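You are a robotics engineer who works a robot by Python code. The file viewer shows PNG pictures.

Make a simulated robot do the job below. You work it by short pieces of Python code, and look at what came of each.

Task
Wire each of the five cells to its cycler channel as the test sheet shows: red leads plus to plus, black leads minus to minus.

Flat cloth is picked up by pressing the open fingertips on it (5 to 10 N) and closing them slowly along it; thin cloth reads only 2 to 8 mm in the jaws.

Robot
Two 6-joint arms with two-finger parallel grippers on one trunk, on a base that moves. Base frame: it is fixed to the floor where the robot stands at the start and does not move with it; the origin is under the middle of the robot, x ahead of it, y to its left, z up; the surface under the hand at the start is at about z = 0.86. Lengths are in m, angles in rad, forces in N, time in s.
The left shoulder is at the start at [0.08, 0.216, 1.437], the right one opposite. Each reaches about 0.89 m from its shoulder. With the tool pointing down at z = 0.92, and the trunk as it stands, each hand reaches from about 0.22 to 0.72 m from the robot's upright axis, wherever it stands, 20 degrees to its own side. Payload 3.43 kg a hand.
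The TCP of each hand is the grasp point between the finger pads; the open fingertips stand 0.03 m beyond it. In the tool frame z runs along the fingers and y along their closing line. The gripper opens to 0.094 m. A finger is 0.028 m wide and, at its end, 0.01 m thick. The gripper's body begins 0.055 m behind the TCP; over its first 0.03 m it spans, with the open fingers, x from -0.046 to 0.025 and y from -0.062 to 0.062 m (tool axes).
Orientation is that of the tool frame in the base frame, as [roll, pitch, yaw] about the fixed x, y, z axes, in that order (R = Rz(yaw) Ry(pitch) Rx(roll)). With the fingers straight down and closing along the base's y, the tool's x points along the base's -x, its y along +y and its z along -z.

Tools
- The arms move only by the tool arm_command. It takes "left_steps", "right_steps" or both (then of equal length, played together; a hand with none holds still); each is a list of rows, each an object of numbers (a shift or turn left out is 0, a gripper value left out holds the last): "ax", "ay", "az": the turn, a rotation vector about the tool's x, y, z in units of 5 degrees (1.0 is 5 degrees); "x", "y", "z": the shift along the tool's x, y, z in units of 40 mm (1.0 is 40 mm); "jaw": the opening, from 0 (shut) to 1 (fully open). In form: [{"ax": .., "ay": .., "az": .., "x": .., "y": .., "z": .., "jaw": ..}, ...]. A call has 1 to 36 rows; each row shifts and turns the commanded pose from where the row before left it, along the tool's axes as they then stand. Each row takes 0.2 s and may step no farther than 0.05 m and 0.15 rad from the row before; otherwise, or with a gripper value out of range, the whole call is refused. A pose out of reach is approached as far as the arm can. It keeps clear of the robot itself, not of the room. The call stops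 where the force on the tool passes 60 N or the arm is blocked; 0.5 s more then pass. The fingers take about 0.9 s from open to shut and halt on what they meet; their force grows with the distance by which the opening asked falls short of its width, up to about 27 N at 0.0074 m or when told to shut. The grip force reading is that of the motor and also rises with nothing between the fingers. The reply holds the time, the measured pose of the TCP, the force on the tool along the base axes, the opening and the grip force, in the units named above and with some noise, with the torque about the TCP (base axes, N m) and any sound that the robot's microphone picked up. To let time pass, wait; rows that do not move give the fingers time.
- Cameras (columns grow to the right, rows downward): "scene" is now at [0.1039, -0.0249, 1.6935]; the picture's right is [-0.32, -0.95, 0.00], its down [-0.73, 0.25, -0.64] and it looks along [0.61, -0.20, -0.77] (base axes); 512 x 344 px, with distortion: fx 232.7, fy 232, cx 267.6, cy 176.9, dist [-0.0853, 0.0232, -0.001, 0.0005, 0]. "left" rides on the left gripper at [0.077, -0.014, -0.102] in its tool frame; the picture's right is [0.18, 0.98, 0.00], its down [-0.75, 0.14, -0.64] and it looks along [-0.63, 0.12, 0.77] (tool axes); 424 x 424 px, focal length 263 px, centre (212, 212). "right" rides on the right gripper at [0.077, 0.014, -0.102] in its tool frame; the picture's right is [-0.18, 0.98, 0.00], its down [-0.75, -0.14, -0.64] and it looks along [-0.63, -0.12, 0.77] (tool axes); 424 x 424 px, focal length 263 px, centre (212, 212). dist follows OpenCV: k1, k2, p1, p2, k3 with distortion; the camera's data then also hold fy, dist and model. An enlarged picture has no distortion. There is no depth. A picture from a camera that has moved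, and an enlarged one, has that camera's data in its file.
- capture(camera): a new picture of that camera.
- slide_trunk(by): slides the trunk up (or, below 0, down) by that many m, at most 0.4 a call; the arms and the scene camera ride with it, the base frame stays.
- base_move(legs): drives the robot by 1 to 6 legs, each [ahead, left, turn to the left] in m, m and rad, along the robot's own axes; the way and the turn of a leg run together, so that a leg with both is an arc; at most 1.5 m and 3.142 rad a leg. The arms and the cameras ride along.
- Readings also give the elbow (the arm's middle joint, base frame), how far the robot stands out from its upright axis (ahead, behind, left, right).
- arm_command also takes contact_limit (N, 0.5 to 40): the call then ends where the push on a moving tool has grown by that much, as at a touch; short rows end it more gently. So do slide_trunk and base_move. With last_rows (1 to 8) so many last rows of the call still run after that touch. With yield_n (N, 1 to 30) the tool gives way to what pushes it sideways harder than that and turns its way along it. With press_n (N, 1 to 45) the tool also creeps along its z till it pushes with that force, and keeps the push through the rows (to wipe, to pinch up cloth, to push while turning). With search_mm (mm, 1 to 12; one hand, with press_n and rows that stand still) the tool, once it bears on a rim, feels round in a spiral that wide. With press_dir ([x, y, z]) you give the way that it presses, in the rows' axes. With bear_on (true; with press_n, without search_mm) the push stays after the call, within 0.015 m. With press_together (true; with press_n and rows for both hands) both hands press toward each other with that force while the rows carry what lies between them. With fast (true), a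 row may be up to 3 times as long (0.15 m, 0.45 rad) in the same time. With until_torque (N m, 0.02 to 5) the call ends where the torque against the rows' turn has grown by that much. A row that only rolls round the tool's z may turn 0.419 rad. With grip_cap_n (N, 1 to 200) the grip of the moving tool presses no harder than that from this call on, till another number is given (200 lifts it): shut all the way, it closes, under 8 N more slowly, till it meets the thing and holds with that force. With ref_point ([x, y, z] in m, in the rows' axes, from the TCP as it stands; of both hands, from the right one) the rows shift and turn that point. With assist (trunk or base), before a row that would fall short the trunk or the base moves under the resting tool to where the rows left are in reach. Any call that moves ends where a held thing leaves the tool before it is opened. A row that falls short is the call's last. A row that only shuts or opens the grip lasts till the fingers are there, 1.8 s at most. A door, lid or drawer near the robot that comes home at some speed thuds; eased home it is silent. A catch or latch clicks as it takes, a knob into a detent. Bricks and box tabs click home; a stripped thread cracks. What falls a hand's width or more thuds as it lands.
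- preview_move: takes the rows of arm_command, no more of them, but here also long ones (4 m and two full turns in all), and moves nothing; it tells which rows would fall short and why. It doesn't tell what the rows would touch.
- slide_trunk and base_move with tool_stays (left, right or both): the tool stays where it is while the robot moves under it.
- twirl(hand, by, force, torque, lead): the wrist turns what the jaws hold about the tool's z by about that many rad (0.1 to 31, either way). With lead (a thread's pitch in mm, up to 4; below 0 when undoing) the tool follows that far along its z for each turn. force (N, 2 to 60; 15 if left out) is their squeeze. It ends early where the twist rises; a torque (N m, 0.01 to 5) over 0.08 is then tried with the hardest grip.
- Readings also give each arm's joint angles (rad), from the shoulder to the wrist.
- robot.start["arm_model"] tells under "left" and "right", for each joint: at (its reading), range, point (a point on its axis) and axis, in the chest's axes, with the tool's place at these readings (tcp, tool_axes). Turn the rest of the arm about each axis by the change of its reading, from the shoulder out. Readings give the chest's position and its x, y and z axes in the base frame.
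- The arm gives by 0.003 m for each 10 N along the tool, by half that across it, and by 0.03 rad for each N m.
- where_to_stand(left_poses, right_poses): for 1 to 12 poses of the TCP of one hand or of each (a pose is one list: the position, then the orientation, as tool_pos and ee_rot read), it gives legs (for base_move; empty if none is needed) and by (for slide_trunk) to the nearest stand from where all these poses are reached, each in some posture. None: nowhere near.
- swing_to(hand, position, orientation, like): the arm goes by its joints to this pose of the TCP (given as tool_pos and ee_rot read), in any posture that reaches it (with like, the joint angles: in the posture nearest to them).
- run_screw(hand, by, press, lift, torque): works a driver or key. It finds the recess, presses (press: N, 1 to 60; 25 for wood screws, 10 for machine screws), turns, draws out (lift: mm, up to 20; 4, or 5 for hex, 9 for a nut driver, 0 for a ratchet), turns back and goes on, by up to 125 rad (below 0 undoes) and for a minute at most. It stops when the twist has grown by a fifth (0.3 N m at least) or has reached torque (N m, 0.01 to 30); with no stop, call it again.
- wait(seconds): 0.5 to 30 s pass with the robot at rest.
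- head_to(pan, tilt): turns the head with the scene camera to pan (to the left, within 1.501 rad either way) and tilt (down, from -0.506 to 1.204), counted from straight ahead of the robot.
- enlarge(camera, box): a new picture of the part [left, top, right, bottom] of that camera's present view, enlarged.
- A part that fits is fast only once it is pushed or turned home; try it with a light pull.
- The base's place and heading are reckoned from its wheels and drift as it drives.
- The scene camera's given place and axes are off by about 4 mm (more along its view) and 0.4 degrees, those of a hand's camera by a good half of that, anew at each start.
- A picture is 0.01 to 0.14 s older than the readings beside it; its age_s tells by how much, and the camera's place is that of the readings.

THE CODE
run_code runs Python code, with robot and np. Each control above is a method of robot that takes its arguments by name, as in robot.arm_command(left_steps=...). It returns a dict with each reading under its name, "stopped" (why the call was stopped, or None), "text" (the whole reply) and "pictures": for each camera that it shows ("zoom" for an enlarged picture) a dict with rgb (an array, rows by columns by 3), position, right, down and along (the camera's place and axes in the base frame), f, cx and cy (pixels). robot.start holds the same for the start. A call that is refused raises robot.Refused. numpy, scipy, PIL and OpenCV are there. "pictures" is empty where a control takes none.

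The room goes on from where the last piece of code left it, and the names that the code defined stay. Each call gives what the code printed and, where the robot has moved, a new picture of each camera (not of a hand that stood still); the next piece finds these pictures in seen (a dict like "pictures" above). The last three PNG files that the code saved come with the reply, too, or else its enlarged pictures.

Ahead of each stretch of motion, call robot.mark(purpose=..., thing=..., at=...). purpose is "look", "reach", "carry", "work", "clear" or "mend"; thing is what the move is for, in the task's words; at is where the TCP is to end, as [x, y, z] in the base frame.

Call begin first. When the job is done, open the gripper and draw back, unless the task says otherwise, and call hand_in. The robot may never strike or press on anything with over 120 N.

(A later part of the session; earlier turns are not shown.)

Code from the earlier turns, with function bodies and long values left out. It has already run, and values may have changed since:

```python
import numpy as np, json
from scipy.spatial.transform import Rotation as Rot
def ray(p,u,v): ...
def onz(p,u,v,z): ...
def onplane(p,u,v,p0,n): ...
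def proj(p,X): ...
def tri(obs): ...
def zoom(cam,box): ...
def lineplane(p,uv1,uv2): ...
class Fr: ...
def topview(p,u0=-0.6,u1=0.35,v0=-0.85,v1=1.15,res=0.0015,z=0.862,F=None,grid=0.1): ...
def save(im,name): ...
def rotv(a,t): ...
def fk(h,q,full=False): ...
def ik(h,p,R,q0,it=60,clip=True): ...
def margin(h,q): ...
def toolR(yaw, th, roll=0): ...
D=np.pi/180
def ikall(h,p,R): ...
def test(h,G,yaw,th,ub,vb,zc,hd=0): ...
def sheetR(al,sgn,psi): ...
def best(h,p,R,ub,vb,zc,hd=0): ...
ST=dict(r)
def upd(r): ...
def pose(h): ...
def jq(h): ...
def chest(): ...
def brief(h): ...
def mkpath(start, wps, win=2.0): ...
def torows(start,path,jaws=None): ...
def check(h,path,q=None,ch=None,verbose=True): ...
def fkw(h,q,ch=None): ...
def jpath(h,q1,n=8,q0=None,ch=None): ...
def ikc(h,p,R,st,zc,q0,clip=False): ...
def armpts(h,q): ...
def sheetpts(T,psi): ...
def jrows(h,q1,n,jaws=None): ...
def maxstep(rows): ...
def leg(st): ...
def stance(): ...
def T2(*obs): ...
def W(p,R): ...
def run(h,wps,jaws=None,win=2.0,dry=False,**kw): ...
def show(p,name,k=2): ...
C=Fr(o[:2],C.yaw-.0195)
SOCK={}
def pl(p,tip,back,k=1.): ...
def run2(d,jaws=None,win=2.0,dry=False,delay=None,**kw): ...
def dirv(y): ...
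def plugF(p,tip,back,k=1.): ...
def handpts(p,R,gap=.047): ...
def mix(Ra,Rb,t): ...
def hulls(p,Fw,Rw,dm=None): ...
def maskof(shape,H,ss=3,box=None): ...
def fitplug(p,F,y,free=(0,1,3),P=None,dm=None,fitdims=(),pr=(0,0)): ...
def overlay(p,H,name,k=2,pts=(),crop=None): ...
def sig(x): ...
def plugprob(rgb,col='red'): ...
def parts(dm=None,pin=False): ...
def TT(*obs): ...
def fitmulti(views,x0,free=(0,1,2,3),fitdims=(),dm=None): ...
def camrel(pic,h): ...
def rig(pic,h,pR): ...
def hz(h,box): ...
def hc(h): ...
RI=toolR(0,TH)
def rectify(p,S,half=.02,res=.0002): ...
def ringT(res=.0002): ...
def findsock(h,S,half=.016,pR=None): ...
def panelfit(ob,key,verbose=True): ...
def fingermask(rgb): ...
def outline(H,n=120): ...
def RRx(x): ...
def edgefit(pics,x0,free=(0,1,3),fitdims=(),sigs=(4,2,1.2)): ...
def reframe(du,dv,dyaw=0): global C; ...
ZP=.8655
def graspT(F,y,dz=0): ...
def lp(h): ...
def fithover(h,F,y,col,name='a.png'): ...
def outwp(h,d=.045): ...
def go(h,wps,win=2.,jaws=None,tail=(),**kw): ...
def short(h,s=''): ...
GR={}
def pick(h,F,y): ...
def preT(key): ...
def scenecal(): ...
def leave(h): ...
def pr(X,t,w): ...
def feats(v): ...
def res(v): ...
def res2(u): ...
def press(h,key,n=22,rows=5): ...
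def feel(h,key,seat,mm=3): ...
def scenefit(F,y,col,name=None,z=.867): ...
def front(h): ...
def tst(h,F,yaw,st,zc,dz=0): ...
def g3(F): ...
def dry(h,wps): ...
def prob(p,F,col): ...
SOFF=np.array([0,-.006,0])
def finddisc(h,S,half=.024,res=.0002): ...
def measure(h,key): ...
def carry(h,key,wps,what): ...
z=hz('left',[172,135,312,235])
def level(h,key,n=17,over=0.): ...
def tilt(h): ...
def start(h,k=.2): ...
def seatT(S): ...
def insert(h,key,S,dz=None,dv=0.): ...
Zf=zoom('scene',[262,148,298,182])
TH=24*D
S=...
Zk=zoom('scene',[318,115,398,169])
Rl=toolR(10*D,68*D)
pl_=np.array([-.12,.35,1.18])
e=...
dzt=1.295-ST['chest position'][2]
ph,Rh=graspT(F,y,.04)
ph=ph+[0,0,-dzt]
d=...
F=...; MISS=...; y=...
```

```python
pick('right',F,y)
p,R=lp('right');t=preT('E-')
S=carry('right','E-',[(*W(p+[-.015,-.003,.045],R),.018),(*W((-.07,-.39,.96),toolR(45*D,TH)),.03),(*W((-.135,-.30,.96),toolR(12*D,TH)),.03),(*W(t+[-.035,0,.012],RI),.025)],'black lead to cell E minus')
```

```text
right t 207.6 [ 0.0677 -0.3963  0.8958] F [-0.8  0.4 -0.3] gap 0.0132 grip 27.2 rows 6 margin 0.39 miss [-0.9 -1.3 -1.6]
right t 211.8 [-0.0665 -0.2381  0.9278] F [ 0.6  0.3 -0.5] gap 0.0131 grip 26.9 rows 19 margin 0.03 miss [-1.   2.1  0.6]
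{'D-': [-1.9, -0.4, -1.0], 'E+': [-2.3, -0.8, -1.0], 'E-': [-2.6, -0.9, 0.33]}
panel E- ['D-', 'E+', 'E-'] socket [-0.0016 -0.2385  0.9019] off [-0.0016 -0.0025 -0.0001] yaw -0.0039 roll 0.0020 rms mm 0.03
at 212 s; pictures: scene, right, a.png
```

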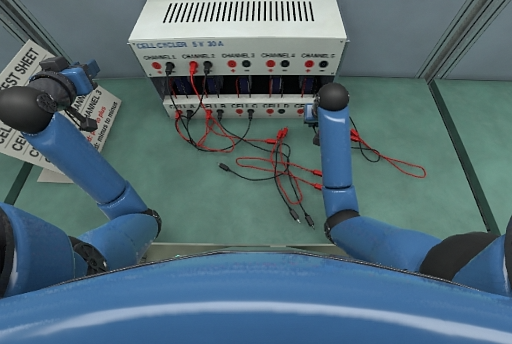

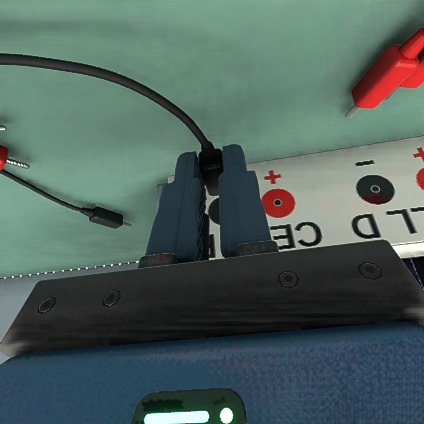

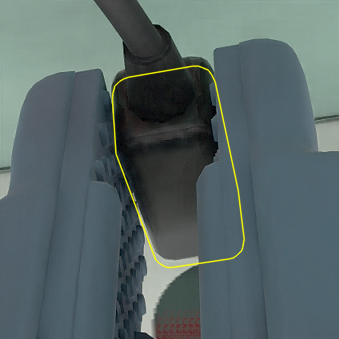

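```python
c=hc('right');print('other plug tip',C.l(onz(c,131,224,ZP)),'rear',C.l(onz(c,81,210,ZP)))
insert('right','E-',S)
Zk=zoom('scene',[325,85,435,190]);show(Zk,'b.png',1.5)
```

```text
other plug tip [ 0.0732 -0.3493  0.8655] rear [ 0.0269 -0.3791  0.8655]
lined up, mm [-20.3   2.2  -0.2]
right t 214.8 [-0.0342 -0.2371  0.9277] F [-3.6  2.1 -0.3] gap 0.0131 grip 27.2 vs seat mm [-1.1  1.5 -1.1] tilt [0.005 0.009 0.006]
   > heard: snap
   > stopped in row 7 (right hand): the force on the tool changed by as much as was asked; the commanded pose now lies on the row's line, as far along as the tool got
SNAP
at 215 s; pictures: scene, right, a.png, b.png
```

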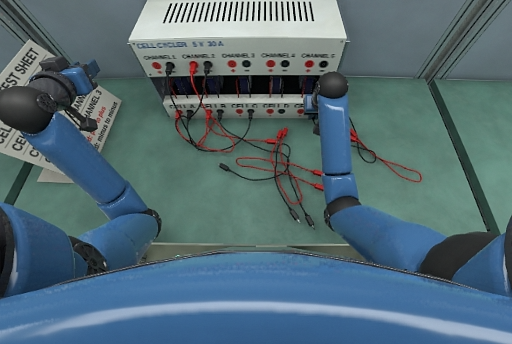

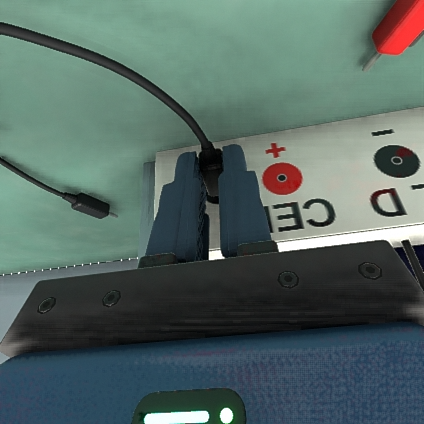

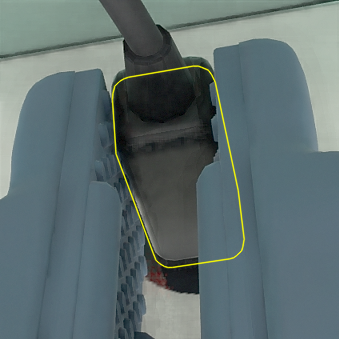

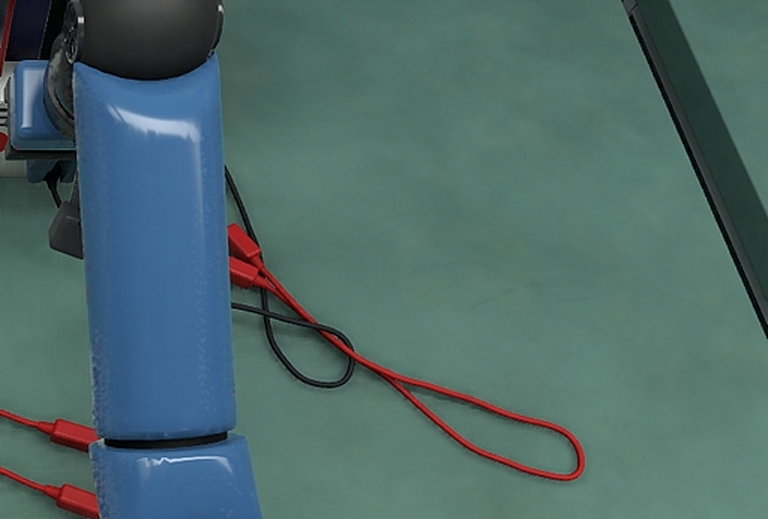

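```python
r1=C.l(onz(Zk,260/1.5,258/1.5,.867));r2=C.l(onz(Zk,268/1.5,281/1.5,.867));f2=C.l(onz(Zk,232/1.5,270/1.5,.867));print(r1,r2,f2,np.arctan2(*(f2-r2)[[1,0]])/D)
y=72*D;F=r2+dirv(y)*.04+SOFF;print(F)
robot.mark(purpose='clear',thing='black plug in cell E minus',at=[float(v) for v in outwp('right')[0]])
leave('right')
ph,Rh=graspT(F,y,.05)
robot.mark(purpose='reach',thing='red lead for cell E plus',at=[float(v) for v in C.w(graspT(F,y)[0])])
go('right',[outwp('right',.04),(*W((-.085,-.31,.965),toolR(30*D,TH+2*D)),.025),(*W(ph,Rh),.02)])
z=hz('right',[112,20,312,220]);show(z,'a.png',1.4)
```

```text
[-0.078  -0.3894  0.867 ] [-0.0986 -0.3918  0.867 ] [-0.0888 -0.3669  0.867 ] 68.60036352274565
[-0.0862 -0.3598  0.867 ]
right t 216.3 [-0.0342 -0.2406  0.9291] F [-0.4 -0.8 -0.6] gap 0.0269 grip 0.1 
Traceback (most recent call last):
  File "code95", line 8, in <module>
    go('right',[outwp('right',.04),(*W((-.085,-.31,.965),toolR(30*D,TH+2*D)),.025),(*W(ph,Rh),.02)])
    ~~^^^^^^^^^^^^^^^^^^^^^^^^^^^^^^^^^^^^^^^^^^^^^^^^^^^^^^^^^^^^^^^^^^^^^^^^^^^^^^^^^^^^^^^^^^^^^^
  File "code51", line 8, in go
    assert es.max()<.002,(es,mg)
           ^^^^^^^^^^^^^
AssertionError: (array([0.    , 0.    , 0.    , 0.    , 0.    , 0.    , 0.    , 0.    ,
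       0.    , 0.0009, 0.0142, 0.0278, 0.0376, 0.0411]), array([1.4777, 1.4915, 0.6084, 2.3664, 0.    , 1.6247]))
at 216 s; pictures: scene, right
```

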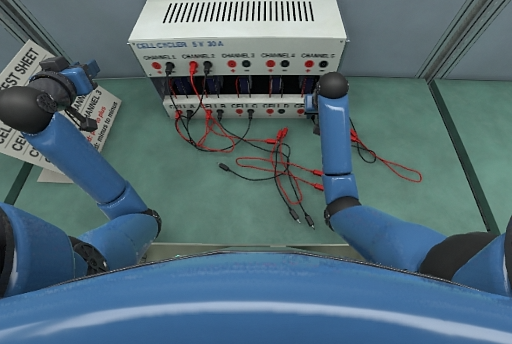

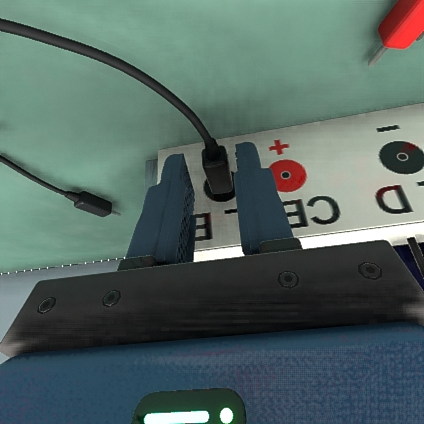

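```python
print([(zc,tst('right',g3((.061,-.357)),33,stance(),zc),tst('right',g3(F),72,stance(),zc,.045)) for zc in(1.42,1.45,1.48)])
go('right',[outwp('right',.04),(*W((-.085,-.31,.965),toolR(30*D,TH+2*D)),.025)])
upd(robot.slide_trunk(by=1.45-ST['chest position'][2],tool_stays='both'));short('right',str(ST['chest position']));MISS['right']*=0
go('right',[(*W(ph,Rh),.025)])
z=hz('right',[112,20,312,220]);show(z,'a.png',1.4)
```

```text
[(1.42, (0.8, -0.9), (0.22, -1.6)), (1.45, (0.67, -0.9), (0.3, -1.6)), (1.48, (0.36, -1.0), (0.39, -1.6))]
right t 218.4 [-0.0853 -0.3092  0.9663] F [0.2 0.  0.9] gap 0.0269 grip 0.1 rows 9 margin 0.08 miss [ 0.3 -0.8 -1.3]
right t 221.4 [-0.0849 -0.3095  0.9633] F [ 0.3  0.3 -0.4] gap 0.0269 grip 0.0 [0.21, -0.1843, 1.4489]
right t 223.4 [-0.0958 -0.3936  0.9481] F [0.4 0.7 0.1] gap 0.0269 grip 0.1 rows 8 margin 0.28 miss [-1.4  0.1 -3.9]
at 223 s; pictures: scene, right, a.png
```

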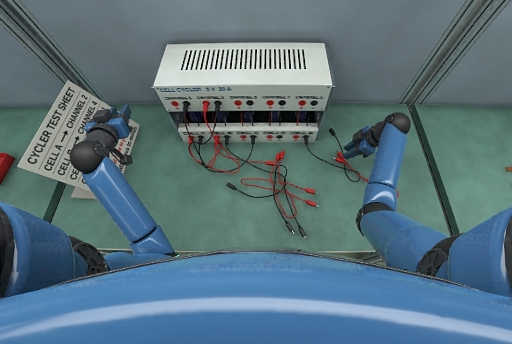

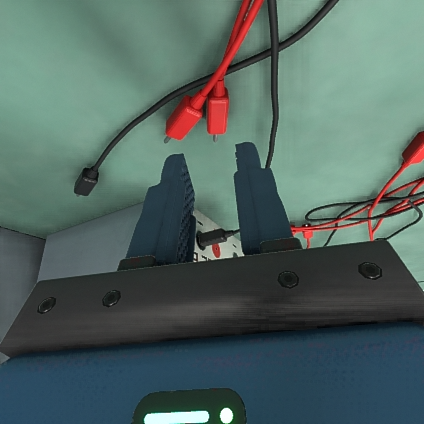

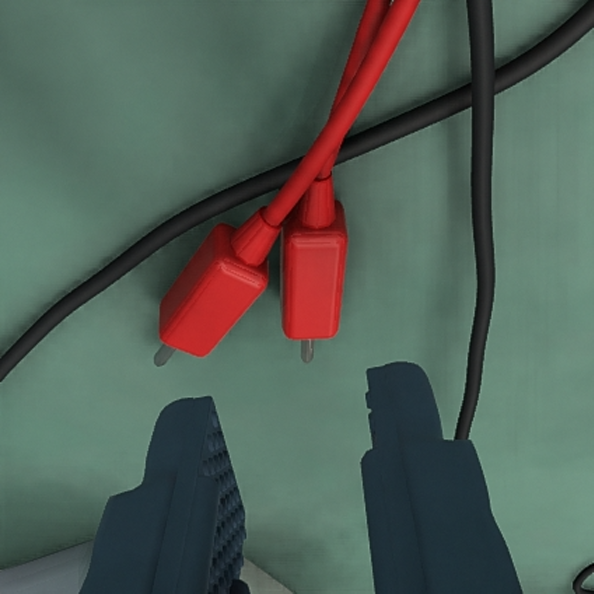

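```python
def clickplug(z,tip,back,k=1.):
    a=C.l(onz(z,tip[0]/k,tip[1]/k,ZP));b=C.l(onz(z,back[0]/k,back[1]/k,ZP));y=np.arctan2(*(a-b)[[1,0]]);return a-dirv(y)*.0125,y,np.linalg.norm(a-b)
HH=[];XX=[]
for tip,back,fr in[((307,356),(319,176),(0,1,3)),((160,360),(272,216),(0,1,2,3,4,5))]:
    F0,y0,l=clickplug(z,tip,back,1.4);x,_,H,q=edgefit([z],np.r_[F0,y0],free=fr,sigs=(2,1.2));print(F0,y0/D,l,'->',x[:3],x[3:]/D,q);HH+=H[0];XX.append(x)
overlay(z,HH,'a.png',1.4,crop=(100,120,420,420))
x2,x1=XX;R2=Rot.from_euler('z',x2[3]).as_matrix()
cor=np.array([[0,.007,0],[-.032,.007,0],[-.032,-.007,0],[0,-.007,0],[.014,0,0]])@Rot.from_euler('z',x1[3]).as_matrix().T+x1[:3]
print((cor-x2[:3])@R2)
```

```text
[-0.0857 -0.3562  0.8655] 60.22389418186319 0.05409238329859688 -> [-0.0856 -0.3562  0.8655] [61.0623  0.      0.    ] 0.4789318258619437
[-0.0567 -0.3706  0.8655] 26.551765576563767 0.05335241979912385 -> [-0.0562 -0.3705  0.8656] [27.8139  3.5356  0.4861] 0.47510493181013275
[[ 0.0056 -0.0269  0.0001]
 [-0.0212 -0.0093  0.0001]
 [-0.0289 -0.021   0.0001]
 [-0.0021 -0.0386  0.0001]
 [ 0.0134 -0.0404  0.0001]]
at 223 s; pictures: a.png
```

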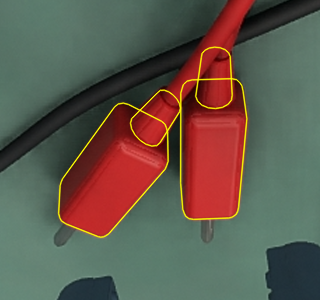

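```python
F,y=x2[:3],x2[3];dv_=dirv(y);nv=dirv(y+np.pi/2)
pg,Rg=graspT(F,y);pf=pg+dv_*.029+nv*.0008
go('right',[(*W(pf+[0,0,.028],Rg),.015),(*W(pf+[0,0,.0006],Rg),.01),(*W(pf-dv_*.003+[0,0,.0006],Rg),.003),(*W(pg+nv*.0008+[0,0,.0004],Rg),.007)],win=1,jaws={0:.215},contact_limit=6)
def fitnow(h,F,y,name='a.png',sigs=(3,1.8,1.2)):
    z=hz(h,[147,105,277,235]);x,_,H,q=edgefit([z],np.r_[F,y],free=(0,1,3),sigs=sigs);p,R=lp(h)
    print('plug',x[:3],'yaw %.1f'%(x[3]/D),'edge %.2f'%q,'ahead %.4f lat %.4f'%((x[:3]-p)@dirv(y),(x[:3]-p)@dirv(y+np.pi/2)));overlay(z,H[0],name,1.2);return x[:3],x[3]
F_,y_=fitnow('right',F,y)
```

```text
right t 227.8 [-0.1033 -0.3865  0.893 ] F [0.3 0.2 0.3] gap 0.0199 grip 0.1 rows 12 margin 0.30 miss [-0.1 -0.4  1.6]
plug [-0.0835 -0.3547  0.8655] yaw 62.0 edge 0.56 ahead 0.0373 lat -0.0020
at 228 s; pictures: scene, right, a.png
```

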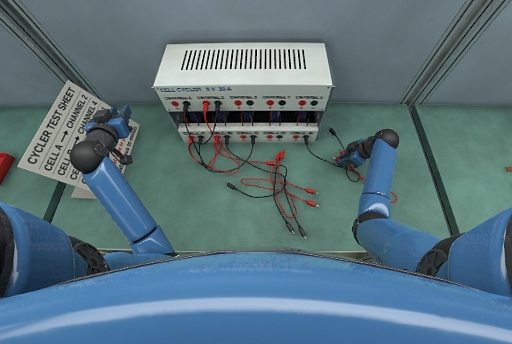

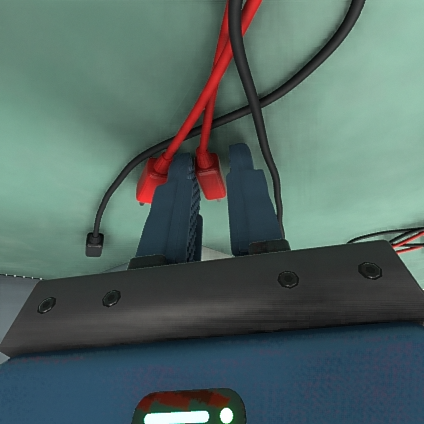

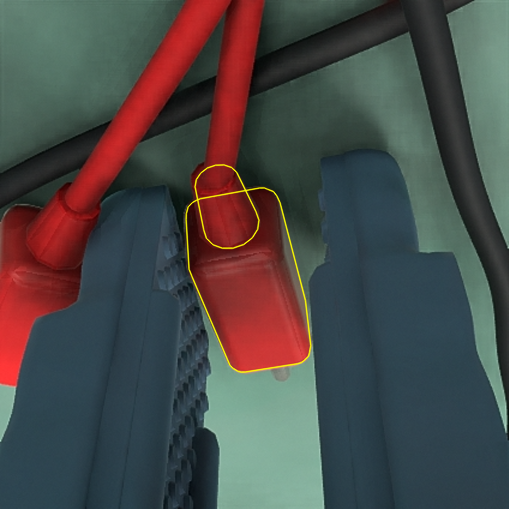

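```python
def shut(h):
    upd(robot.arm_command(**{h+'_steps':[dict(jaw=0)]}));short(h);GR[h]=dict(z=lp(h)[0][2]);assert .0115<ST[h+'_finger_gap']<.0145
shut('right')
p,R=lp('right');t=preT('E+')
S=carry('right','E+',[(*W(p+[-.005,.005,.04],R),.015),(*W((-.175,-.33,.96),toolR(45*D,TH)),.025),(*W((-.16,-.23,.96),toolR(12*D,TH)),.028),(*W(t+[-.035,0,.012],RI),.025)],'red lead to cell E plus')
Zk=zoom('scene',[295,115,415,215]);show(Zk,'b.png',1.5)
```

```text
right t 228.5 [-0.1033 -0.3867  0.8931] F [0.5 0.6 0.5] gap 0.0131 grip 27.1 
right t 232.6 [-0.0681 -0.1961  0.9276] F [ 0.3 -0.3 -0.3] gap 0.0131 grip 27.1 rows 18 margin 0.34 miss [0.6 0.1 0.8]
{'D+': [0.6, -1.9, -1.0], 'D-': [0.1, -2.1, -1.0], 'E+': [-1.2, -2.3, 0.26]}
panel E+ ['D+', 'D-', 'E+'] socket [-0.0033 -0.1969  0.9014] off [-0.0033 -0.0009 -0.0006] yaw -0.0033 roll 0.0011 rms mm 0.02
at 233 s; pictures: scene, right, a.png, b.png
```

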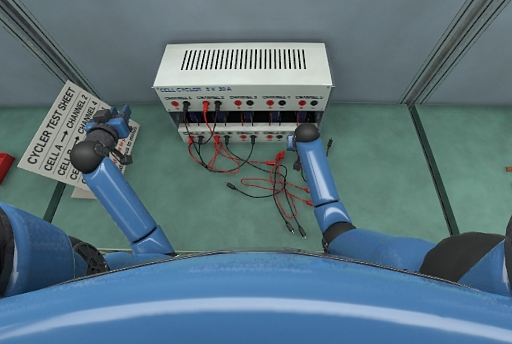

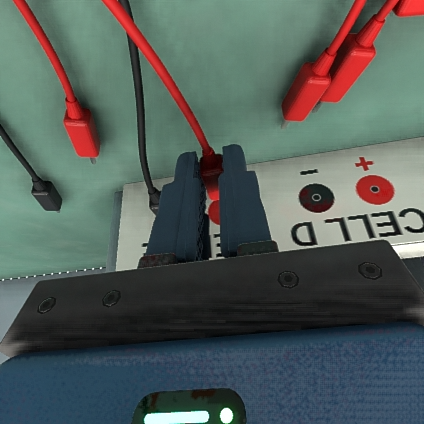

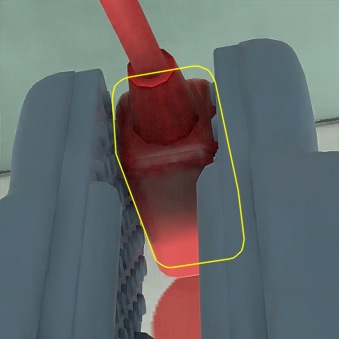

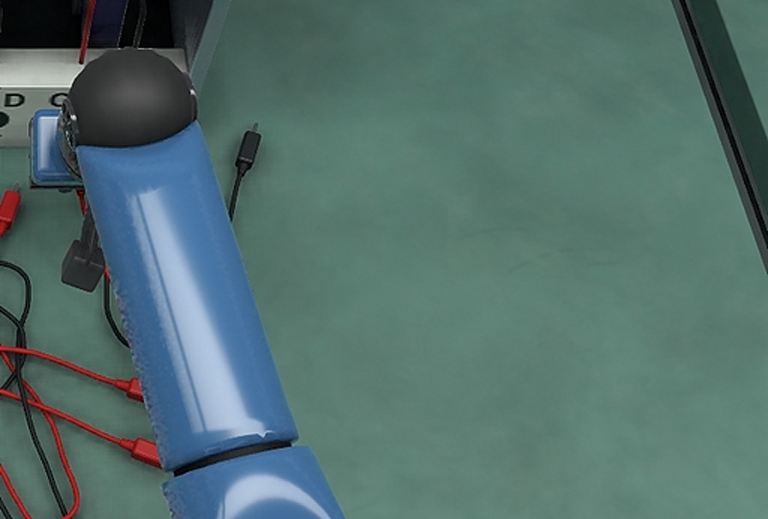

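```python
insert('right','E+',S+[-.001,0,0])
```

```text
lined up, mm [-20.5  -1.4  -0.4]
right t 235.6 [-0.0368 -0.1964  0.9264] F [-4.3 -2.4  0.4] gap 0.0131 grip 27.0 vs seat mm [-1.1  0.5 -1.1] tilt [-0.008  0.011 -0.01 ]
   > heard: snap
   > stopped in row 7 (right hand): the force on the tool changed by as much as was asked; the commanded pose now lies on the row's line, as far along as the tool got
SNAP
at 236 s; pictures: scene, right, a.png
```

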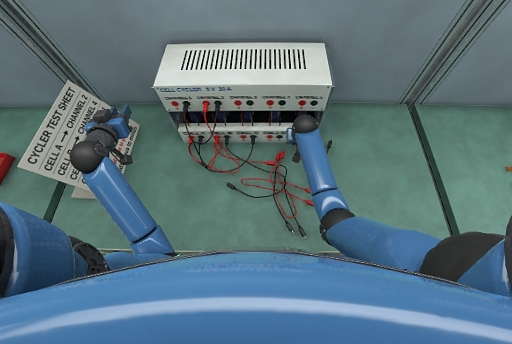

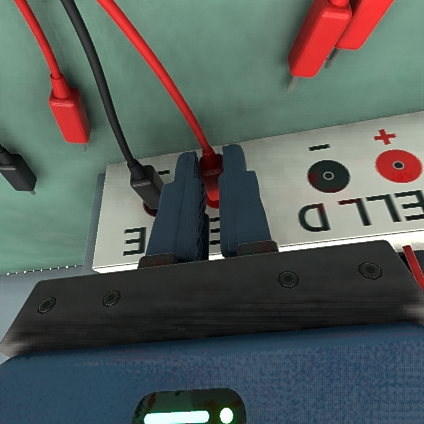

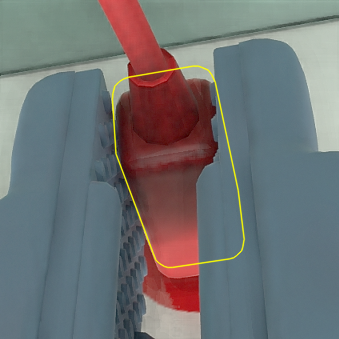

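```python
a=C.l(onz(Zf,291/1.2,141/1.2,.867));b=C.l(onz(Zf,256/1.2,243/1.2,.867));y=np.arctan2(*(a-b)[[1,0]]);F=a+SOFF+[-.004,0,0];print(F,y/D)
robot.mark(purpose='clear',thing='red plug in cell E plus',at=[float(v) for v in outwp('right')[0]])
leave('right')
ph,Rh=graspT(F,y,.042)
robot.mark(purpose='reach',thing='red lead for cell D plus',at=[float(v) for v in C.w(graspT(F,y)[0])])
go('right',[outwp('right',.04),(*W(ph+[0,-.01,.015],toolR(y*.8,TH)),.025),(*W(ph,Rh),.015)])
z=hz('right',[132,30,292,190]);show(z,'a.png',1.4)
Zk=zoom('scene',[215,125,385,250]);show(Zk,'b.png',2)
```

```text
[-0.0613 -0.128   0.867 ] -17.676561117515824
right t 237.2 [-0.0366 -0.1964  0.926 ] F [ 1.  -0.4 -0.4] gap 0.027 grip 0.0 
right t 239.3 [-0.095  -0.1175  0.9379] F [-0.2 -0.6  1. ] gap 0.027 grip 0.2 rows 9 margin 0.56 miss [-0.1  0.3 -1.7]
at 239 s; pictures: scene, right, a.png, b.png
```

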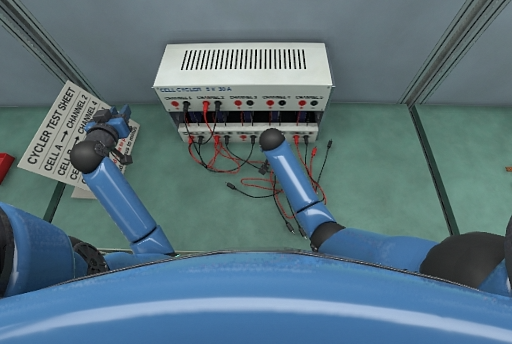

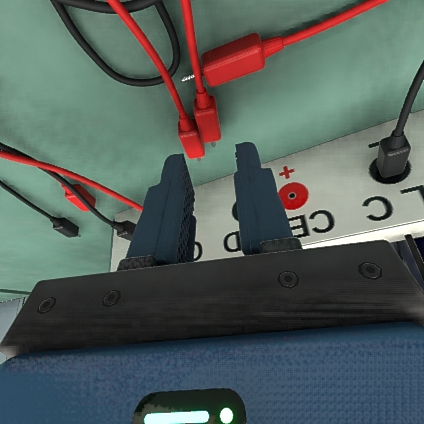

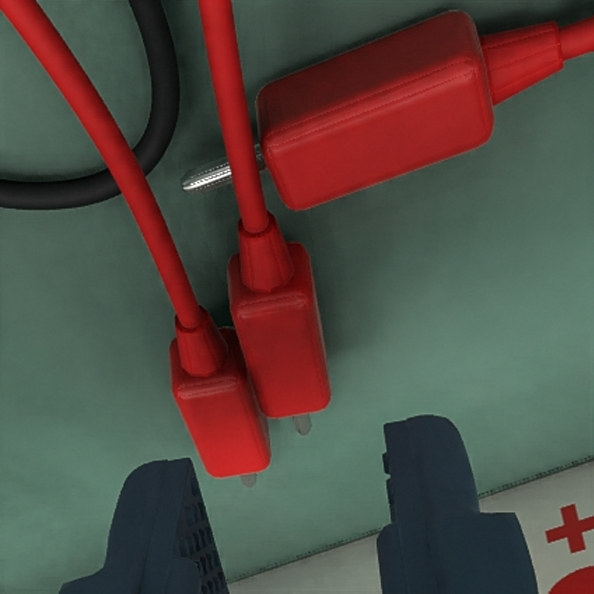

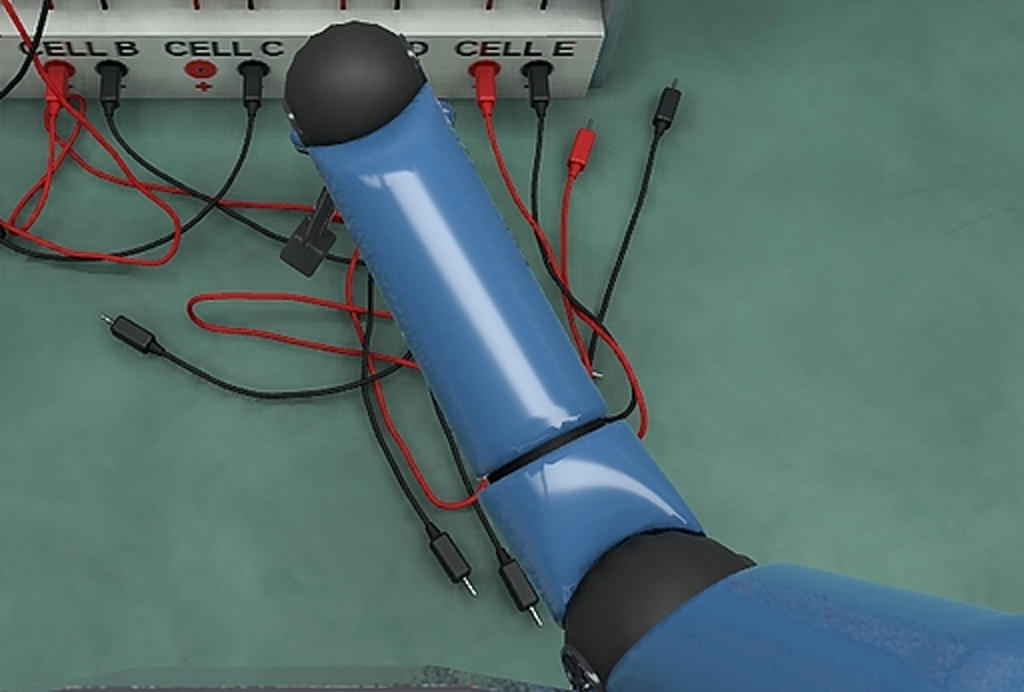

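```python
XX=[]
for tip,back in[((303,428),(258,222)),((249,480),(193,318))]:
    F0,y0,l=clickplug(z,tip,back,1.4);x,_,H,q=edgefit([z],np.r_[F0,y0],sigs=(1.8,1.2));print(F0,y0/D,l,'->',x[:3],x[3]/D,q);XX.append(x)
xa,xb=XX;F,y=xa[:3],xa[3];dv_=dirv(y);nv=dirv(y+np.pi/2)
print('b from a',(xb[:3]-F)@dv_,(xb[:3]-F)@nv)
pg,Rg=graspT(F,y)
ps=pg+dv_*.017+nv*((xb[:3]-F)@nv+.0155)
robot.mark(purpose='work',thing='slide the twin plug aside from the red plug for cell D plus',at=[float(v) for v in C.w(ps+[0,0,.013])])
go('right',[(*W(ps+[0,0,.02],Rg),.012),(*W(ps+[0,0,.009],Rg),.003)],win=1,contact_limit=3)
```

```text
[-0.0626 -0.1283  0.8655] -18.28615622094253 0.05100674627955619 -> [-0.061  -0.1287  0.8655] -17.338101751732808 0.4607893726260989
[-0.0535 -0.1464  0.8655] -17.404323059150325 0.0481875312547677 -> [-0.0508 -0.1473  0.8655] -17.372129383922452 0.42194097791466445
b from a 0.015269233782172726 -0.014675362826472787
right t 241.8 [-0.0782 -0.1209  0.9059] F [-0.4 -0.5  0.7] gap 0.0271 grip 0.1 rows 8 margin 0.60 miss [-0.2 -1.6 -2.7]
   > stopped in row 8 (right hand): the force on the tool changed by as much as was asked; the commanded pose now lies on the row's line, as far along as the tool got
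at 242 s; pictures: scene, right
```

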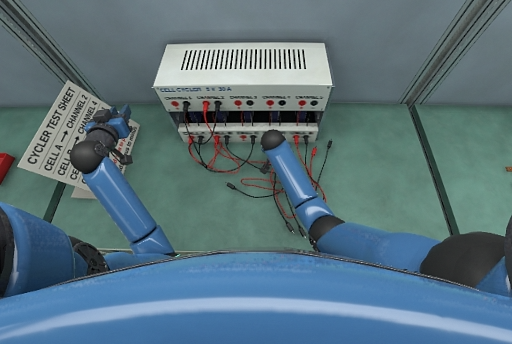

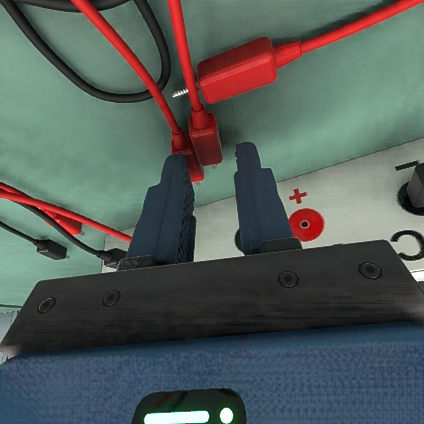

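```python
p,R=pose('right')
rows=[dict(x=0.),dict(jaw=.39),dict(jaw=.49),dict(jaw=.59),dict(jaw=.69),dict(x=0.)]
upd(robot.arm_command(right_steps=rows,press_n=2.5,press_dir=[float(v) for v in R.T@[0,0,-1]]));short('right');MISS['right']*=0
z=hz('right',[112,60,292,240]);show(z,'a.png',1.3)
```

```text
right t 244.1 [-0.0778 -0.1219  0.9036] F [-0.4  0.3 -0.2] gap 0.0646 grip 0.0
at 244 s; pictures: scene, right, a.png
```

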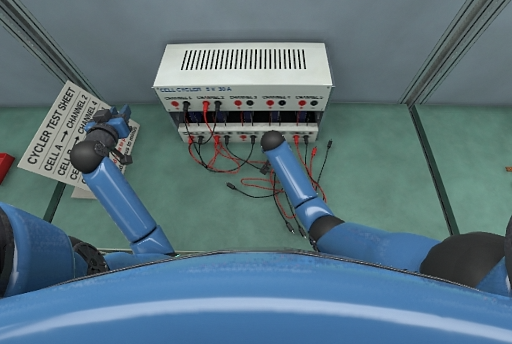

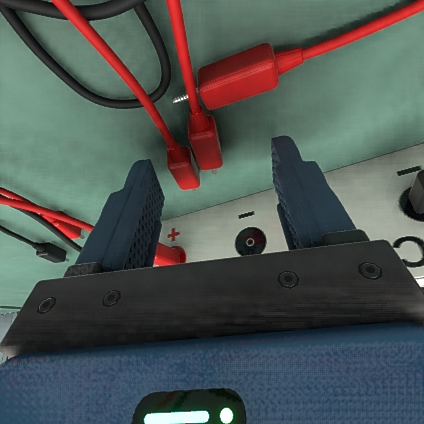

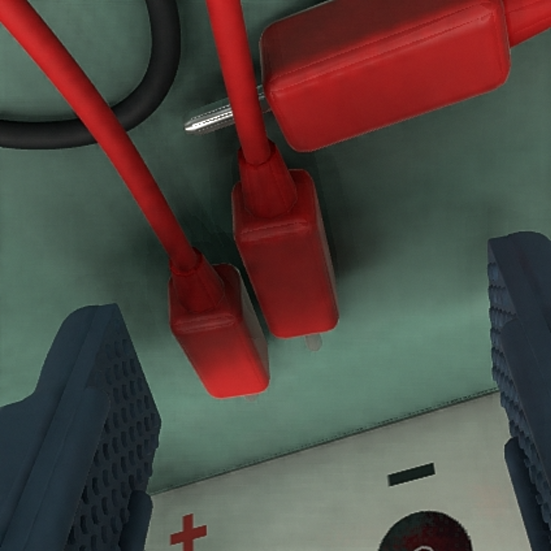

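```python
XX=[];HH=[]
for x0 in[xa[:4],np.r_[xb[:3]-nv*.004,xb[3]],np.r_[clickplug(z,(190,126),(600,2),1.3)[0],-95*D]]:
    x,_,H,q=edgefit([z],x0,sigs=(4,2,1.2));print(x[:3],x[3]/D,q);XX.append(x);HH+=H[0]
xa,xb,xm=XX;Ra=Rot.from_euler('z',xa[3]).as_matrix()
for x in(xb,xm): print(((np.array([[0,.007,0],[-.032,.007,0],[-.032,-.007,0],[0,-.007,0],[-.0415,0,0]])@Rot.from_euler('z',x[3]).as_matrix().T+x[:3]-xa[:3])@Ra)[:,:2].T)
overlay(z,HH,'a.png',1)
```

```text
[-0.0597 -0.1288  0.8655] -16.224374121592074 0.5124309859376658
[-0.0474 -0.1515  0.8655] -17.514297758586867 0.48991816950524414
[-0.107  -0.1092  0.8655] -97.2606766220483 0.5310354032688471
[[ 0.0184 -0.0136 -0.0139  0.0181 -0.0233]
 [-0.0114 -0.0106 -0.0246 -0.0254 -0.0174]]
[[-0.0439 -0.0489 -0.0628 -0.0578 -0.0573]
 [ 0.0067  0.0383  0.0361  0.0045  0.0466]]
at 244 s; pictures: a.png
```

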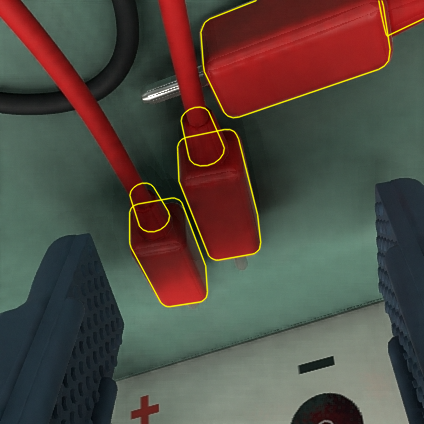

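```python
F,y=xa[:3],xa[3];dv_=dirv(y);nv=dirv(y+np.pi/2);pg,Rg=graspT(F,y)
p,R=lp('right');ps=pg+nv*.0015-dv_*.002
go('right',[(*W(p+[0,0,.01],R),.008),(*W(ps+[0,0,.018],Rg),.008)],win=1,jaws={0.9:.215},tail=[dict(x=0.)])
go('right',[(*W(ps,Rg),.003)],win=1,contact_limit=3)
z=hz('right',[132,90,292,250]);show(z,'a.png',1.2)
```

```text
right t 245.4 [-0.0963 -0.1167  0.912 ] F [-0.4 -0.3  0.1] gap 0.0197 grip 0.1 rows 6 margin 0.65 miss [ 0.9 -0.2  0.2]
right t 247.3 [-0.0959 -0.1158  0.8999] F [-0.4  1.1  1.2] gap 0.0197 grip 0.1 rows 7 margin 0.66 miss [ 0.6 -1.1 -5.7]
   > stopped in row 7 (right hand): the force on the tool changed by as much as was asked; the commanded pose now lies on the row's line, as far along as the tool got
at 247 s; pictures: scene, right, a.png
```

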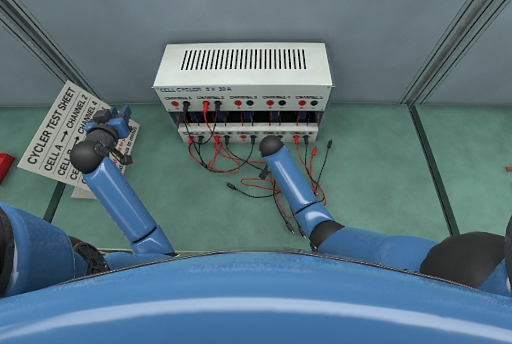

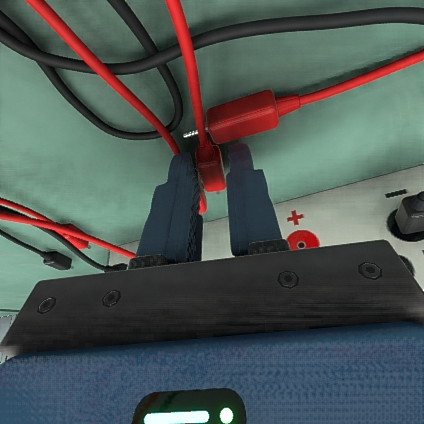

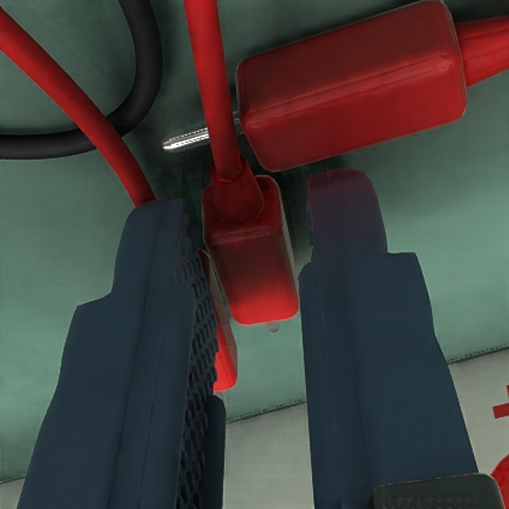

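```python
upd(robot.arm_command(right_steps=[dict(jaw=.52)]));short('right')
a=hz('right',[132,90,292,250])['rgb']
upd(robot.arm_command(right_steps=[dict(jaw=.215)]));MISS['right']*=0
go('right',[(*W(pg+nv*.001,Rg),.003)],win=1,contact_limit=3)
F_,y_=fitnow('right',F,y,'b.png');save(a,'a.png')
```

```text
right t 248.4 [-0.096  -0.1157  0.9   ] F [-0.1  0.6  1.6] gap 0.0487 grip 0.1 
right t 250.5 [-0.0959 -0.1158  0.8996] F [-0.2  0.3  1.1] gap 0.0207 grip 0.0 rows 4 margin 0.69 miss [ 2.4 -2.2 -5.4]
   > stopped in row 3 (right hand): the force on the tool changed by as much as was asked; the commanded pose now lies on the row's line, as far along as the tool got
plug [-0.0593 -0.1288  0.8655] yaw -17.3 edge 0.59 ahead 0.0388 lat -0.0023
at 251 s; pictures: scene, b.png, a.png
```

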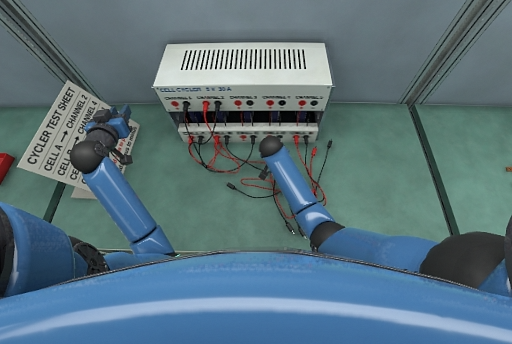

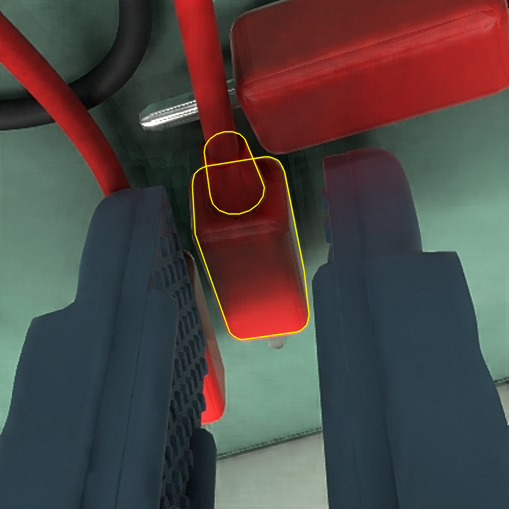

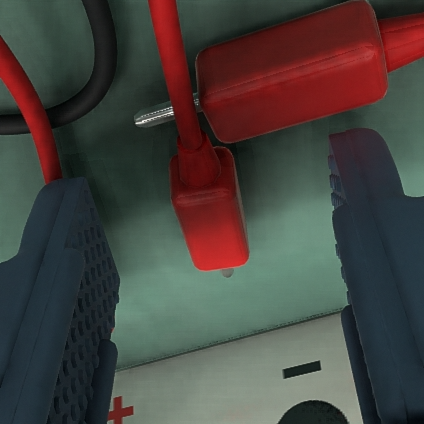

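```python
robot.mark(purpose='mend',thing='slide the twin plug aside again, it came back with the finger',at=[float(v) for v in C.w(pg)])
upd(robot.arm_command(right_steps=[dict(jaw=.56)]));short('right');MISS['right']*=0
p,R=lp('right')
go('right',[(*W(p+[0,0,.011],R),.008)],win=.6,tail=[dict(jaw=.235)])
z=hz('right',[132,90,292,250]);show(z,'a.png',1.2)
```

```text
right t 251.5 [-0.0962 -0.1156  0.8997] F [ 0.1 -0.5  0.6] gap 0.0526 grip 0.1 
right t 253.0 [-0.0946 -0.1158  0.9087] F [ 0.1 -0.7 -1. ] gap 0.0215 grip 0.0 rows 3 margin 0.66 miss [-1.6  0.2  2. ]
at 253 s; pictures: scene, right, a.png
```

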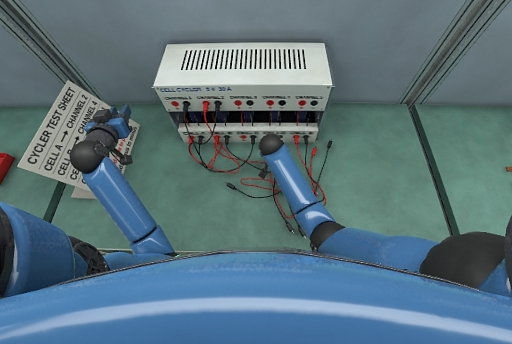

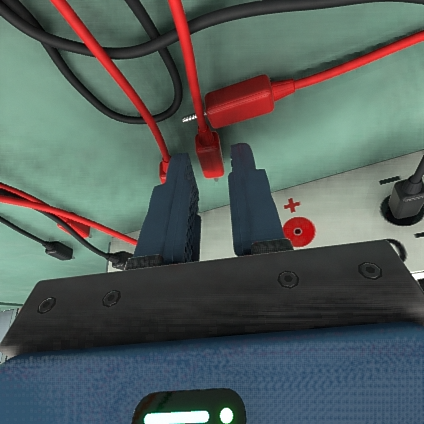

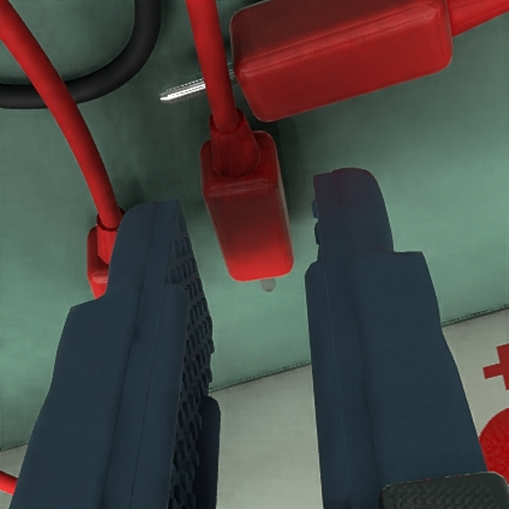

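```python
robot.mark(purpose='reach',thing='red lead for cell D plus',at=[float(v) for v in C.w(pg)])
go('right',[(*W(pg+nv*.001,Rg),.005)],win=1,contact_limit=4)
assert lp('right')[0][2]<.8965
shut('right')
p,R=lp('right');t=preT('D+')
S=carry('right','D+',[(*W(p+[.002,.002,.03],R),.015),(*W(t+[-.008,0,.002],RI),.015)],'red lead to cell D plus')
```

```text
right t 254.6 [-0.0943 -0.1179  0.8962] F [ 0.1 -0.1  0.7] gap 0.0215 grip 0.0 rows 5 margin 0.67 miss [ 0.8 -0.  -2. ]
   > stopped in row 5 (right hand): the force on the tool changed by as much as was asked; the commanded pose now lies on the row's line, as far along as the tool got
right t 255.4 [-0.096  -0.1184  0.8978] F [-0.3 -0.4  1.5] gap 0.0128 grip 27.0 
right t 257.2 [-0.0655 -0.088   0.9291] F [0.2 1.5 1. ] gap 0.0128 grip 27.3 rows 7 margin 0.63 miss [-2.  -0.  -0.7]
{'C+': [-0.2, -0.5, -1.0], 'C-': [-0.8, -0.4, 0.51], 'D+': [-1.2, -0.3, 0.28], 'E+': [-2.1, -0.4, 0.63], 'E-': [-2.5, -0.4, 0.46]}
panel D+ ['C+', 'C-', 'D+', 'E+', 'E-'] socket [-0.0014 -0.0891  0.9023] off [-0.0014 -0.0011  0.0003] yaw 0.0001 roll -0.0002 rms mm 0.05
at 257 s; pictures: scene, right, a.png
```

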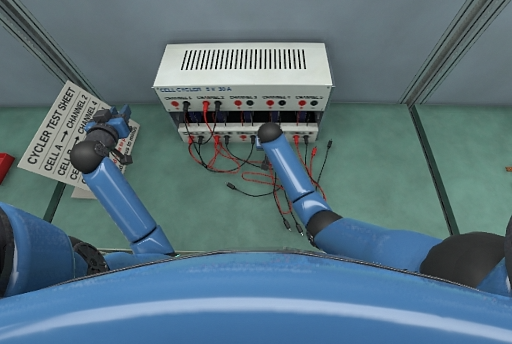

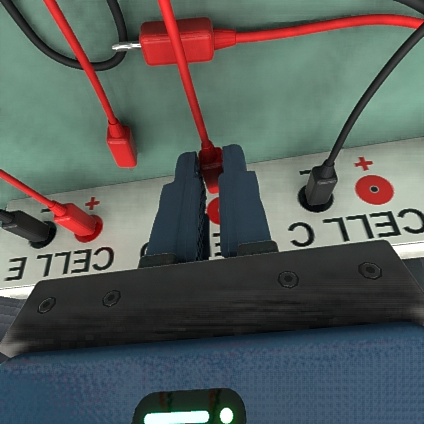

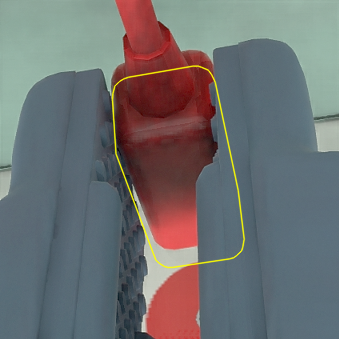

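```python
insert('right','D+',S,dz=.0028)
```

```text
lined up, mm [-20.5  -0.1  -1.2]
right t 260.1 [-0.0339 -0.0886  0.93  ] F [-4.5 -1.9 -0.9] gap 0.0128 grip 27.1 vs seat mm [-1.   0.5 -1.5] tilt [-0.012  0.014 -0.007]
   > heard: snap
   > stopped in row 7 (right hand): the force on the tool changed by as much as was asked; the commanded pose now lies on the row's line, as far along as the tool got
SNAP
at 260 s; pictures: scene, right, a.png
```

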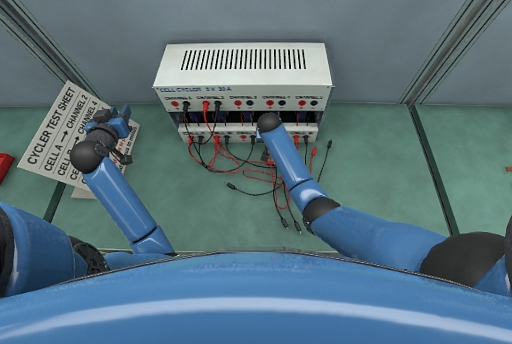

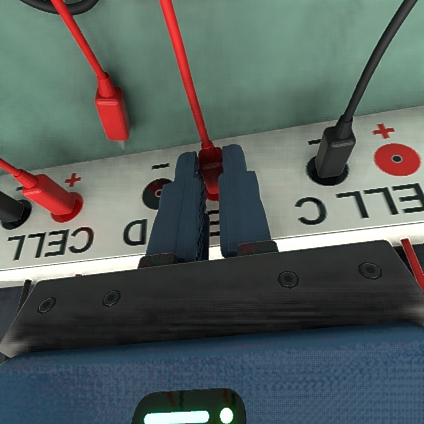

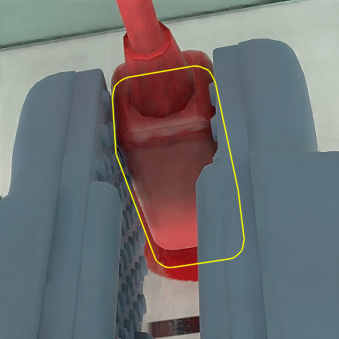

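```python
z=hz('right',[50,40,190,180]);c=hc('right')
F0,y0,l=clickplug(c,(123,145),(103,76));x,_,H,q=edgefit([z],np.r_[F0,y0]);F,y=x[:3],x[3];print(F,y/D,q,l)
robot.mark(purpose='clear',thing='red plug in cell D plus',at=[float(v) for v in outwp('right')[0]])
leave('right')
ph,Rh=graspT(F,y,.045)
robot.mark(purpose='reach',thing='other plug of the red lead from cell D',at=[float(v) for v in C.w(graspT(F,y)[0])])
go('right',[outwp('right',.032),(*W(ph+[0,0,.012],Rh),.02),(*W(ph,Rh),.012)],win=1.5)
F,y=fithover('right',F,y,'red')
```

```text
[-0.0253 -0.1486  0.8655] -16.49385577600031 0.5476667396409716 0.05227925140806633
right t 262.1 [-0.0321 -0.0889  0.9321] F [ 0.2 -0.5  0. ] gap 0.0269 grip 0.0 
right t 264.0 [-0.0588 -0.1379  0.9404] F [-0.4  0.2 -1.1] gap 0.0269 grip 0.1 rows 7 margin 0.59 miss [-0.6 -0.6 -1.2]
plug [-0.0249 -0.148   0.8655] yaw -16.2 moved [0.0004 0.0006] 0.3 fill 0.99 edge 0.51
at 264 s; pictures: scene, right, a.png
```

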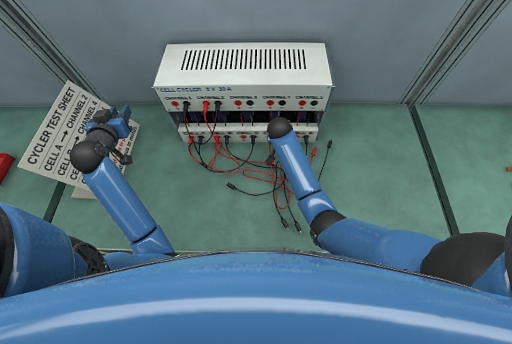

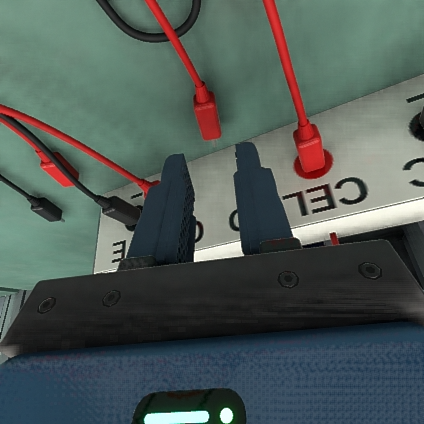

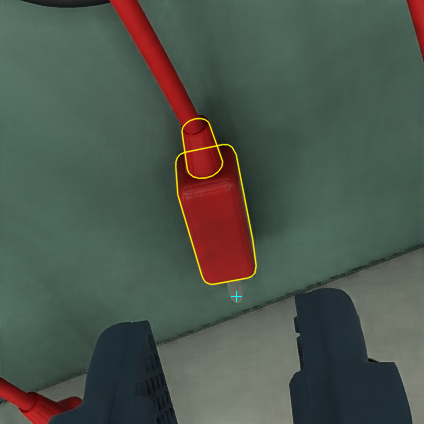

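```python
pick('right',F,y)
p,R=lp('right')
robot.mark(purpose='carry',thing='red lead from cell D to channel 5 plus, drawing its slack out of the bundle',at=[float(v) for v in C.w(seatT(SOCK['5+']))])
go('right',[(*W(p+[-.015,0,.055],R),.018),(*W((-.115,-.22,.96),toolR(-15*D,TH)),.022),(*W((-.125,-.33,.955),toolR(-10*D,TH)),.022)])
Zk=zoom('scene',[215,125,355,250]);show(Zk,'b.png',2.3)
```

```text
right t 266.0 [-0.0582 -0.1391  0.8935] F [-0.6 -0.4  0.7] gap 0.013 grip 27.1 rows 6 margin 0.63 miss [-0.8  1.   0.7]
right t 269.4 [-0.1249 -0.3277  0.9538] F [-0.1  1.  -0.7] gap 0.013 grip 27.1 rows 15 margin 0.52 miss [-0.1 -2.3  1.2]
at 269 s; pictures: scene, right, b.png
```

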